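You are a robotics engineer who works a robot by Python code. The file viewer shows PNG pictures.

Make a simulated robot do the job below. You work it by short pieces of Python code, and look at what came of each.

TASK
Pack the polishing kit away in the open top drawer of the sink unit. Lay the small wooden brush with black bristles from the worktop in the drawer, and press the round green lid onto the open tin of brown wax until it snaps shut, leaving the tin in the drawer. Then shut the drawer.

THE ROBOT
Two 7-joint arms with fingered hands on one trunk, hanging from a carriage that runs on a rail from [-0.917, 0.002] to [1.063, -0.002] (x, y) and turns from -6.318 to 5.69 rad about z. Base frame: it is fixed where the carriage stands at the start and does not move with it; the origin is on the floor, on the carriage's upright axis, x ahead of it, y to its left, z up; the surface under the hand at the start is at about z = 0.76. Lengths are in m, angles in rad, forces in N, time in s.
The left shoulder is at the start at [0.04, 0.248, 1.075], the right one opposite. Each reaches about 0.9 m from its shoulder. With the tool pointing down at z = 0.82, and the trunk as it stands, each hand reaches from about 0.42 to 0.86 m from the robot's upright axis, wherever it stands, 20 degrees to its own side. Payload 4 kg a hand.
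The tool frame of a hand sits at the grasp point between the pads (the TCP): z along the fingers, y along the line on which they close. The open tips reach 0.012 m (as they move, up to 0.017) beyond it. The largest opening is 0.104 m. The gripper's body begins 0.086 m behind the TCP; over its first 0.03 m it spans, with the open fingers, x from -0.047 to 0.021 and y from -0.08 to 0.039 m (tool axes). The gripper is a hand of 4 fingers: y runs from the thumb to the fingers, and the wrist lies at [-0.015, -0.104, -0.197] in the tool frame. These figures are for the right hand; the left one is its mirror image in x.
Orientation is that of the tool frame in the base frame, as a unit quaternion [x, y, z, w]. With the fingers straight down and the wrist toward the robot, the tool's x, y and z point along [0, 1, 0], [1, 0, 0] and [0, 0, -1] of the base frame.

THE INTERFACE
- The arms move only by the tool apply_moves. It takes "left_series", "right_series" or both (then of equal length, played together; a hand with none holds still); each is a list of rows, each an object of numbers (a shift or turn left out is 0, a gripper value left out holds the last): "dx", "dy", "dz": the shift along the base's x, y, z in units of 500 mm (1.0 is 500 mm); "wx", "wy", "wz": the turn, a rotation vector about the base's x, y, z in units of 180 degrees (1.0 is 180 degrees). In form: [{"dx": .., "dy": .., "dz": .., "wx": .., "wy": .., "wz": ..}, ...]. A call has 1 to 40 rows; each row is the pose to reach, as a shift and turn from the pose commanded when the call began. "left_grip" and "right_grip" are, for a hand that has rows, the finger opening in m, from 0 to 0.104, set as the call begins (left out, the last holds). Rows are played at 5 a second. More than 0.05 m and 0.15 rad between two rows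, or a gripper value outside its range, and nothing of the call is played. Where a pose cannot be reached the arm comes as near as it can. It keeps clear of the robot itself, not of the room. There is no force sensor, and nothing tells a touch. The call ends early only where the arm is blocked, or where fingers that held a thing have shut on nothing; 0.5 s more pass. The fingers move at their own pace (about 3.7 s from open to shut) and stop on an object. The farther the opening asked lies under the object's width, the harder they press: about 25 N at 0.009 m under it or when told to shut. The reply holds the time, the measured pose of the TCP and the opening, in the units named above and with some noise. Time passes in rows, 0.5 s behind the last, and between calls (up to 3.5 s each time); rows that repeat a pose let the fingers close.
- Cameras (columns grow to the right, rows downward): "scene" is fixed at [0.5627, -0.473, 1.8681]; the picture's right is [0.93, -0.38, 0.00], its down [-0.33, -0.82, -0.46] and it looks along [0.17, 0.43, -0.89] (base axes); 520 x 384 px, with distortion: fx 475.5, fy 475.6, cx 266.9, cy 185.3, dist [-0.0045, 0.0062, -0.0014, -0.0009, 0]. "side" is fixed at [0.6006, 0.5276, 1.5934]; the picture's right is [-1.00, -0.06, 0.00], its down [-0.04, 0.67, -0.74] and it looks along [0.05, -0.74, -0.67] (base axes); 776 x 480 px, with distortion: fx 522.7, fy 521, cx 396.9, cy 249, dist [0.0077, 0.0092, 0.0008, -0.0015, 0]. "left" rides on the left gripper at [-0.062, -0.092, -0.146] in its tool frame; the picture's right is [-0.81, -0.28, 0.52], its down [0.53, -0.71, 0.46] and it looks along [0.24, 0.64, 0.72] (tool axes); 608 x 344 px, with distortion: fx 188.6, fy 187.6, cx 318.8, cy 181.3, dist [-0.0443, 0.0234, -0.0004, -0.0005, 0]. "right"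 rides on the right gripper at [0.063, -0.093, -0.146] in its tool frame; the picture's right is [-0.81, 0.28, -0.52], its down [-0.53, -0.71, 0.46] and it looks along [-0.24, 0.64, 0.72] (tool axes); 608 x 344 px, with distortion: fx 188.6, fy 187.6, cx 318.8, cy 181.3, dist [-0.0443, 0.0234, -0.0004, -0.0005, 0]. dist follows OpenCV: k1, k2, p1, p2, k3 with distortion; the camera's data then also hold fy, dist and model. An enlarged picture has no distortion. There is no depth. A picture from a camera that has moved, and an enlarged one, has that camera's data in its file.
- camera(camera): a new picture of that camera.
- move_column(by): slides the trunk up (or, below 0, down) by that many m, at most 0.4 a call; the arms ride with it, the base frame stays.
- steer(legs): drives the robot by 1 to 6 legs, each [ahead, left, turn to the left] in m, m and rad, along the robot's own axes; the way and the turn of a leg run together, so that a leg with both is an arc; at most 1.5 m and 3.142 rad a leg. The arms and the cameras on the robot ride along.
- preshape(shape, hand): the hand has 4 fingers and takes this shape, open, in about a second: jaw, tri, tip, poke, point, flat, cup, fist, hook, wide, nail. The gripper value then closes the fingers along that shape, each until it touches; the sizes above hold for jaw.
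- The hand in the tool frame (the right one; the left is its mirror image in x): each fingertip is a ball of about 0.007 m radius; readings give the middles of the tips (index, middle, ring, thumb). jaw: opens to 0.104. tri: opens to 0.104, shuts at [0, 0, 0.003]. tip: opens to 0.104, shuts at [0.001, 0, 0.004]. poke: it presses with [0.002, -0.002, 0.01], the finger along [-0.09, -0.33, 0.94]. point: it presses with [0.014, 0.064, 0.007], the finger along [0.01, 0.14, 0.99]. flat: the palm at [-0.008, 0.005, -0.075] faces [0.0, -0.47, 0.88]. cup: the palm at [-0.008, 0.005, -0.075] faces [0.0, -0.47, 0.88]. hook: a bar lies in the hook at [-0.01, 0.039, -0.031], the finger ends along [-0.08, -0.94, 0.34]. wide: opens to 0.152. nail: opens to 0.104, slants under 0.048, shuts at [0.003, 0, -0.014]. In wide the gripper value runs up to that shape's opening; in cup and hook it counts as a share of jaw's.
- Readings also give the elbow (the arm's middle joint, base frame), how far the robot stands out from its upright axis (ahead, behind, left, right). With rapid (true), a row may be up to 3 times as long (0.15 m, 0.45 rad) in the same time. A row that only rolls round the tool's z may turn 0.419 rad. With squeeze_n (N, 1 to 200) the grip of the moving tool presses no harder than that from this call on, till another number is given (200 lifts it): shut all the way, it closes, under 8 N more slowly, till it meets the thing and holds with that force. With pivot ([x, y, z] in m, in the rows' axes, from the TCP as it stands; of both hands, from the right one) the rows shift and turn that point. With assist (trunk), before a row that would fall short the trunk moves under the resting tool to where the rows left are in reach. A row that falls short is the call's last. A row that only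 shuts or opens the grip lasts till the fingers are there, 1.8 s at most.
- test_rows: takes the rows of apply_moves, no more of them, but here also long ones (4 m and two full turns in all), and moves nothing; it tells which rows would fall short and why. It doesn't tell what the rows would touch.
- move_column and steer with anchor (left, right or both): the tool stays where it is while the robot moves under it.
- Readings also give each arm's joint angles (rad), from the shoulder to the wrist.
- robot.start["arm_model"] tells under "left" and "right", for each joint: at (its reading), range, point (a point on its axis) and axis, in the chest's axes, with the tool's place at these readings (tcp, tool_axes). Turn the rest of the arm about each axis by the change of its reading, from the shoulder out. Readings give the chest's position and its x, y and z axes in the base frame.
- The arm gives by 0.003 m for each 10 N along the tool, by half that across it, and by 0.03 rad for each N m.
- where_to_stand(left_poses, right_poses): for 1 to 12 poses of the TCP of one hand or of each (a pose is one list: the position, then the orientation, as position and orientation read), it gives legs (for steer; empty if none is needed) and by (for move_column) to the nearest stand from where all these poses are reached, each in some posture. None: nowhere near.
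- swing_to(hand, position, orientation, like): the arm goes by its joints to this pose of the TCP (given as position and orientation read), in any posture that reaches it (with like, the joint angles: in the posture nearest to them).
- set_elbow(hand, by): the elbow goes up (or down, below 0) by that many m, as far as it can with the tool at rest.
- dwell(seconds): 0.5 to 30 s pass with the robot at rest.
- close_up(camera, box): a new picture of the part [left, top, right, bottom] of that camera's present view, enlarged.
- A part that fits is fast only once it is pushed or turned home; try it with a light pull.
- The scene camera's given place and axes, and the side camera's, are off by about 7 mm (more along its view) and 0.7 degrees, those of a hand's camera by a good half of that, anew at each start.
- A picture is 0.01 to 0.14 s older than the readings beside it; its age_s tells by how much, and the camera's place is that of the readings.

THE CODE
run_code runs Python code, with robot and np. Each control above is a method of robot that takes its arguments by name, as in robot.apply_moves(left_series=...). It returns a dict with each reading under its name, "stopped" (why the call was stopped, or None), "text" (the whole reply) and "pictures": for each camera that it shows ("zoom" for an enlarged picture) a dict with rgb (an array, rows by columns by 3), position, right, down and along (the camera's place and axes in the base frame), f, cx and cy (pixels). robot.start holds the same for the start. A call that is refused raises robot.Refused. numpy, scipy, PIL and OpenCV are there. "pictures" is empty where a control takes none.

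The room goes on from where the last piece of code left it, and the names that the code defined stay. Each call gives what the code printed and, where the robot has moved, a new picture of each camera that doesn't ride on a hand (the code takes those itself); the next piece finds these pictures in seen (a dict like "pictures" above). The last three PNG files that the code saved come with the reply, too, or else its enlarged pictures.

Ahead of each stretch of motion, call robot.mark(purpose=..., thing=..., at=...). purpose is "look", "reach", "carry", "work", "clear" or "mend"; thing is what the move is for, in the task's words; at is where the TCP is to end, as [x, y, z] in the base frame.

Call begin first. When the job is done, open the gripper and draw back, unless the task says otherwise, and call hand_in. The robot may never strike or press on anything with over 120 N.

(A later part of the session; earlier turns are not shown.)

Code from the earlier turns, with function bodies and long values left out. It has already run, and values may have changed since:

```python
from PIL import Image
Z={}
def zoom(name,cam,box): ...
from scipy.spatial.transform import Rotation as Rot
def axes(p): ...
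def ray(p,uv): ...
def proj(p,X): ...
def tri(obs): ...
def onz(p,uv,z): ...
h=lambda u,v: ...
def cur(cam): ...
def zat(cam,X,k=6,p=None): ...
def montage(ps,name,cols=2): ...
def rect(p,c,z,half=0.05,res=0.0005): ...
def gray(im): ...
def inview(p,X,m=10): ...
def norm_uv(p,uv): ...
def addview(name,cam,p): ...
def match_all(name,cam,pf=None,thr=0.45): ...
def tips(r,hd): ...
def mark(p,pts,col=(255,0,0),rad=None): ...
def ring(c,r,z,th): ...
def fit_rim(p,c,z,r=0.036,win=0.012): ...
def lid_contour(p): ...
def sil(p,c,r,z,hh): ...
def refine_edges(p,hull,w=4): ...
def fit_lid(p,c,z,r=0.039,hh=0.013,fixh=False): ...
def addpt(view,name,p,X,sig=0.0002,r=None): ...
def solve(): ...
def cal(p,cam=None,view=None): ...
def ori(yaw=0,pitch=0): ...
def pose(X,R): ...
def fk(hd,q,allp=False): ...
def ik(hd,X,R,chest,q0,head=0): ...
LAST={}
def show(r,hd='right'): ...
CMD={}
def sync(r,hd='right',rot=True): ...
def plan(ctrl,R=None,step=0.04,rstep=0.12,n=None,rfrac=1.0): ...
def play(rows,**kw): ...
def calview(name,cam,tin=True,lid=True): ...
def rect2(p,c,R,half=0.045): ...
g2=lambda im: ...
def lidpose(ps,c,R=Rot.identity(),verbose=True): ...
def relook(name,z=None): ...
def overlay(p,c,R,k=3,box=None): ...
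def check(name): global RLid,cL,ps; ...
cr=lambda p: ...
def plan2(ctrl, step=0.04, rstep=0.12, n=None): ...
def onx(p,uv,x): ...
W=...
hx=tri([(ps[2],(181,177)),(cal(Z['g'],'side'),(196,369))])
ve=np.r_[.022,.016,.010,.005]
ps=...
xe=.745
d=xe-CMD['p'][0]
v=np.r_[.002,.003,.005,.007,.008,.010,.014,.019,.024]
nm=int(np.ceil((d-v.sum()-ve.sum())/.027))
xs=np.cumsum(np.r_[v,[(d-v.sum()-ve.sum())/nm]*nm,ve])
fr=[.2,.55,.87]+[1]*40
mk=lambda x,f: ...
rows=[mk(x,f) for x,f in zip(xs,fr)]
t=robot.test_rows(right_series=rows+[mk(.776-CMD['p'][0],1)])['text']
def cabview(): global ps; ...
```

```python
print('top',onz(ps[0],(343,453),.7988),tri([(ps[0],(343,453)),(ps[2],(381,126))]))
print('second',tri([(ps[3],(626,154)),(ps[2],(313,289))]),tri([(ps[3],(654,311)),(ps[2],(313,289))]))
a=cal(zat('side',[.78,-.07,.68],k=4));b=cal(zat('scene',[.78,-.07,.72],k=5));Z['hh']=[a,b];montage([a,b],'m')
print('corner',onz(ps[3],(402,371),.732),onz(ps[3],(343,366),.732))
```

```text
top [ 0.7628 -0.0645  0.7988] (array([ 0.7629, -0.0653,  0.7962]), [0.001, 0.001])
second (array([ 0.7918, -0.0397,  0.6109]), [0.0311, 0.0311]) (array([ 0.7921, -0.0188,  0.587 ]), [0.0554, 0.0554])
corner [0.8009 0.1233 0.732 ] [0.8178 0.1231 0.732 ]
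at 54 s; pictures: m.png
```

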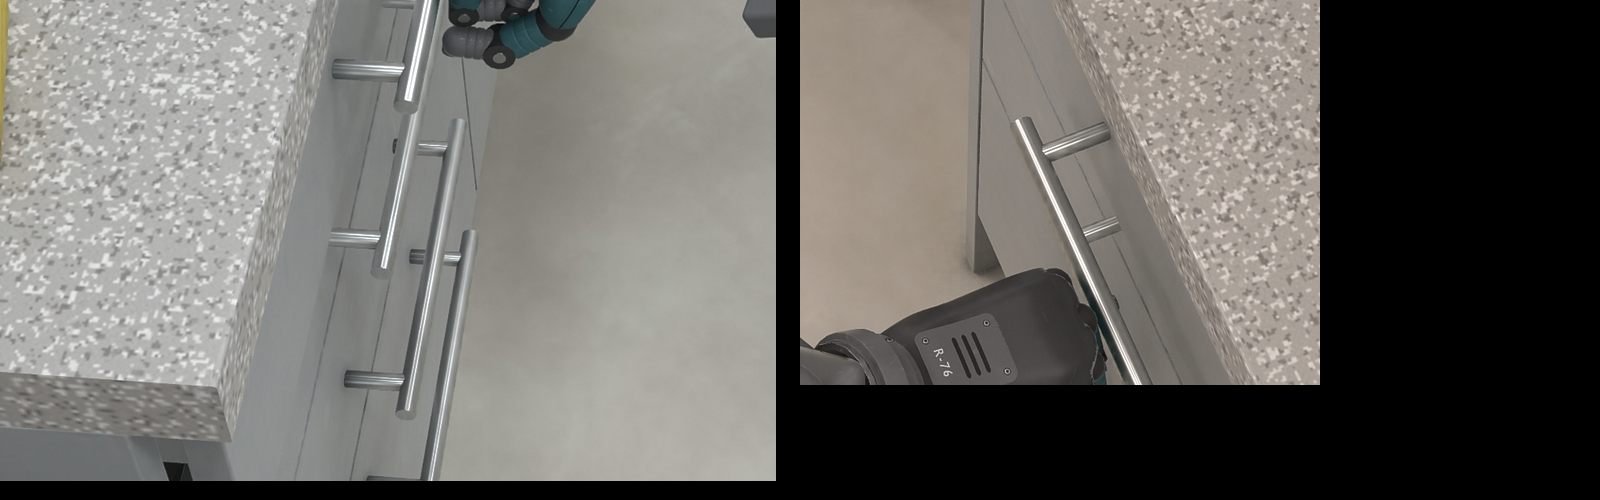

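```python
h2=tri([(a,(381,271)),(ps[2],(313,289))]);h1=tri([(a,(406,107)),(ps[2],(381,126))]);print(h1,h2)
rem=h2[0][0]-h1[0][0];print('left',rem)
assert .015<rem<.03
r=play(plan([CMD['p']+[rem+.002,0,0]],n=6));cabview()
a=cal(zat('side',[.78,-.07,.68],k=4));Image.fromarray(a['rgb']).save('n.png')
```

```text
(array([ 0.7626, -0.0652,  0.7962]), [0.0008, 0.0008]) (array([ 0.7873, -0.0664,  0.6518]), [0.002, 0.002])
left 0.024700000000000055
t 56.2 stopped None pos [0.7688, -0.1648, 0.7233] rot [ -0.08 -21.27  -0.16] gap 0.0
  tips [[0.0045, -0.0052, -0.0574], [-0.009, -0.0086, -0.0587], [-0.0247, -0.01, -0.0613], [0.0202, 0.0178, -0.0195]] q [1.175, 0.155, -1.26, 0.529, 0.447, -0.471, 0.853] elbow [0.2744, -0.2695, 0.9589] chest [-0.0703, 0.0, 1.0749]
  cmd [ 0.7717 -0.1648  0.7254] diff mm [-2.9  0.  -2.1]
at 56 s; pictures: scene, side, m.png, n.png
```

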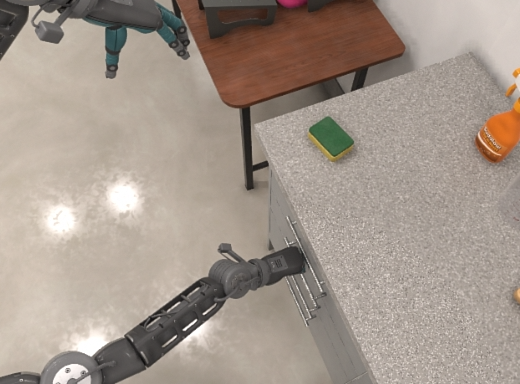

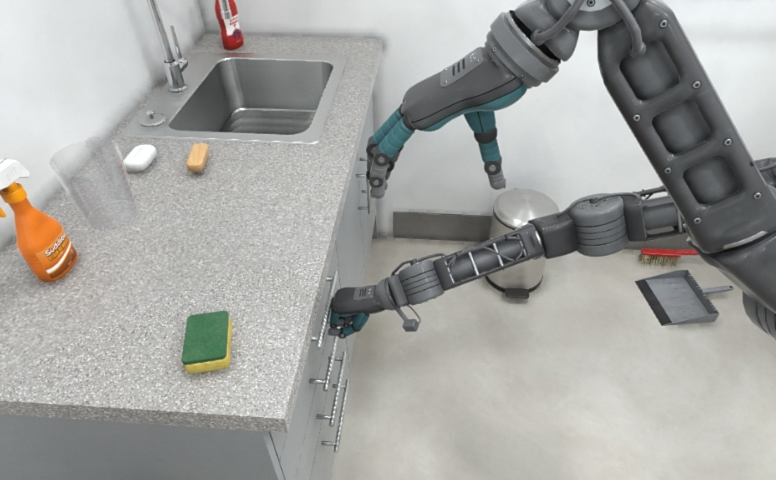

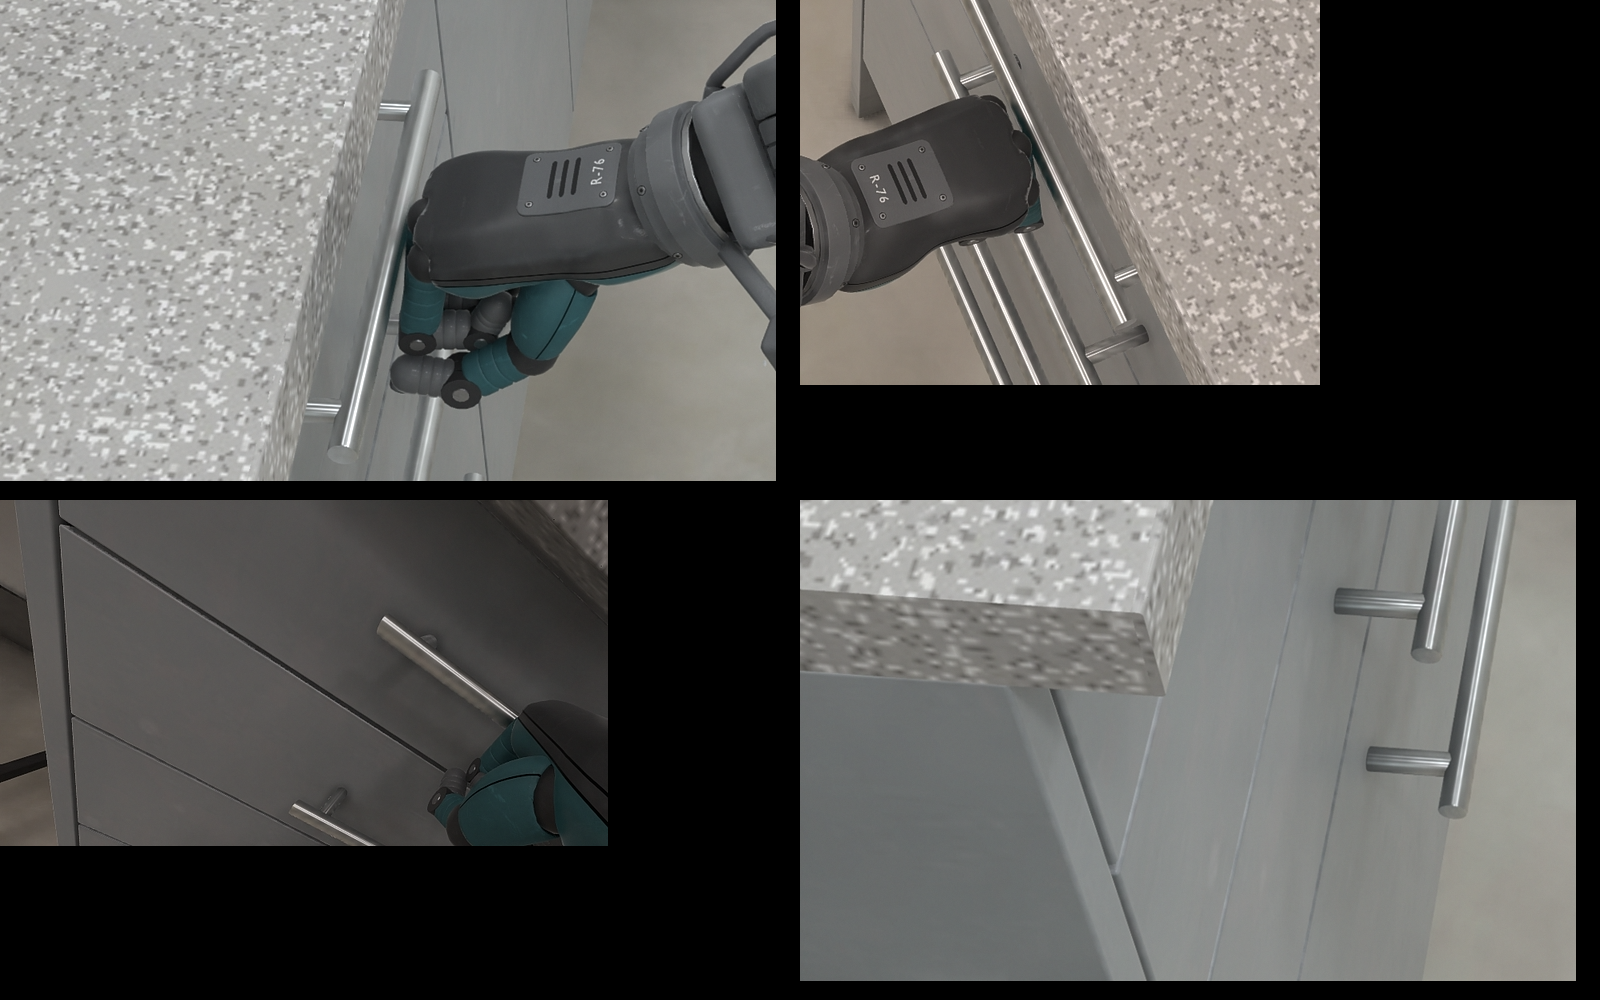

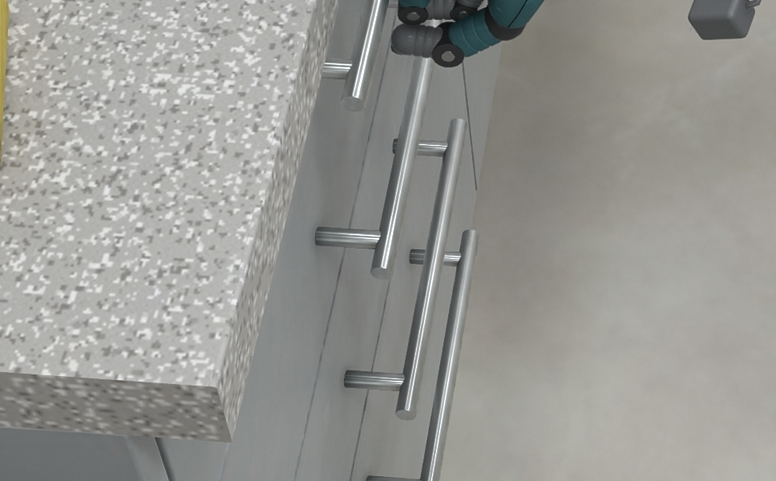

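```python
robot.mark(purpose='clear',thing='drawer',at=[.56,-.2,.8])
r=play(plan([CMD['p']+[-.1,0,0],[.56,-.2,.8]]))
r=show(robot.preshape(shape='jaw',hand='right'))
a=cal(zat('side',[.78,-.07,.68],k=4));b=cal(zat('side',[.8,.12,.77],k=6));montage([a,b],'m')
```

```text
t 58.4 stopped None pos [0.5592, -0.1973, 0.7992] rot [  0.   -19.87  -0.08] gap 0.0
  tips [[0.0045, -0.0052, -0.0574], [-0.0088, -0.007, -0.0568], [-0.0247, -0.01, -0.0613], [0.0202, 0.0178, -0.0195]] q [0.983, 0.89, -1.218, 1.908, 0.3, -1.066, 1.192] elbow [0.1648, -0.4825, 0.9572] chest [-0.0681, -0.0004, 1.0751]
  cmd [ 0.56 -0.2   0.8 ] diff mm [-0.8  2.7 -0.8]
t 59.3 stopped None pos [0.5595, -0.1975, 0.7992] rot [  0.   -19.87  -0.08] gap 0.093
  tips [[0.0071, 0.0519, 0.0047], [-0.0099, 0.0499, 0.0041], [-0.0268, 0.0498, 0.0016], [0.0035, -0.0571, 0.0026]] q [0.984, 0.888, -1.218, 1.906, 0.302, -1.066, 1.19] elbow [0.1705, -0.4825, 0.9561] chest [-0.0681, -0.0005, 1.0751]
at 59 s; pictures: scene, side, m.png
```

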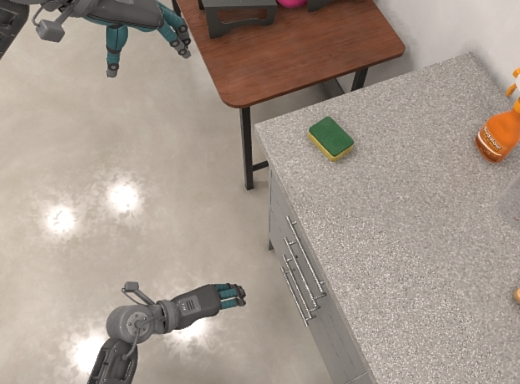

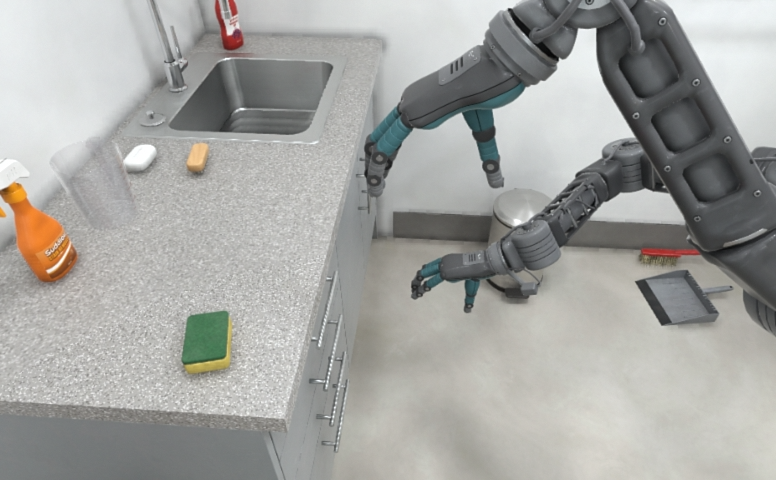

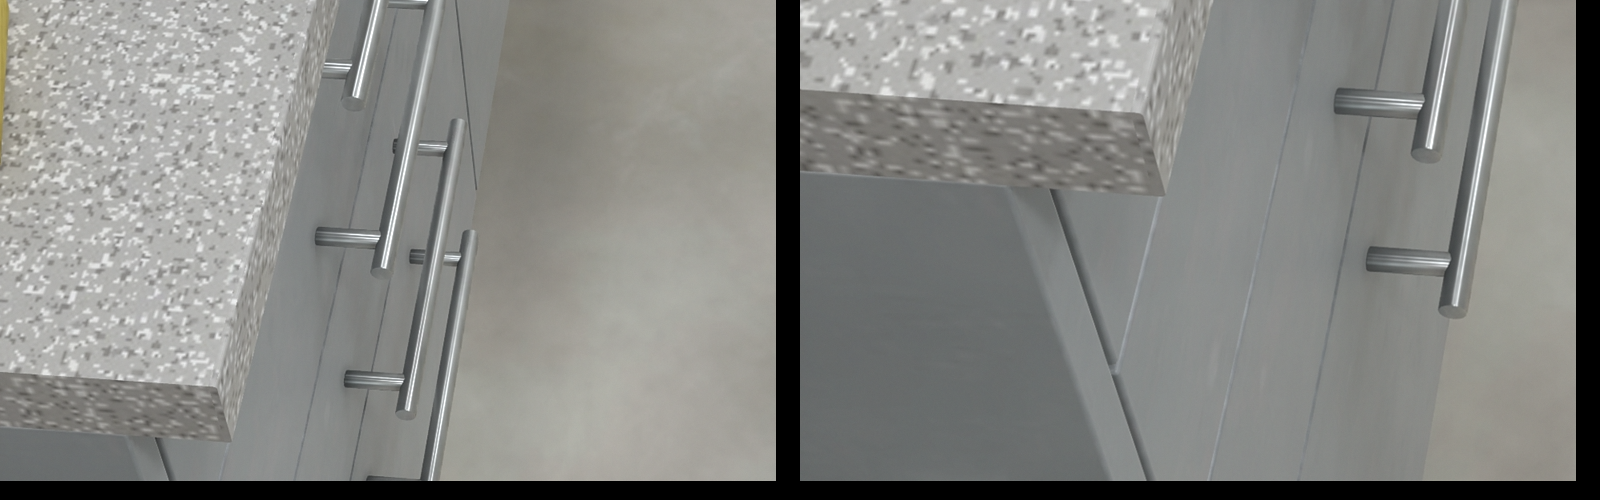

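Request:
hand_in()

```text
Handed in.
```

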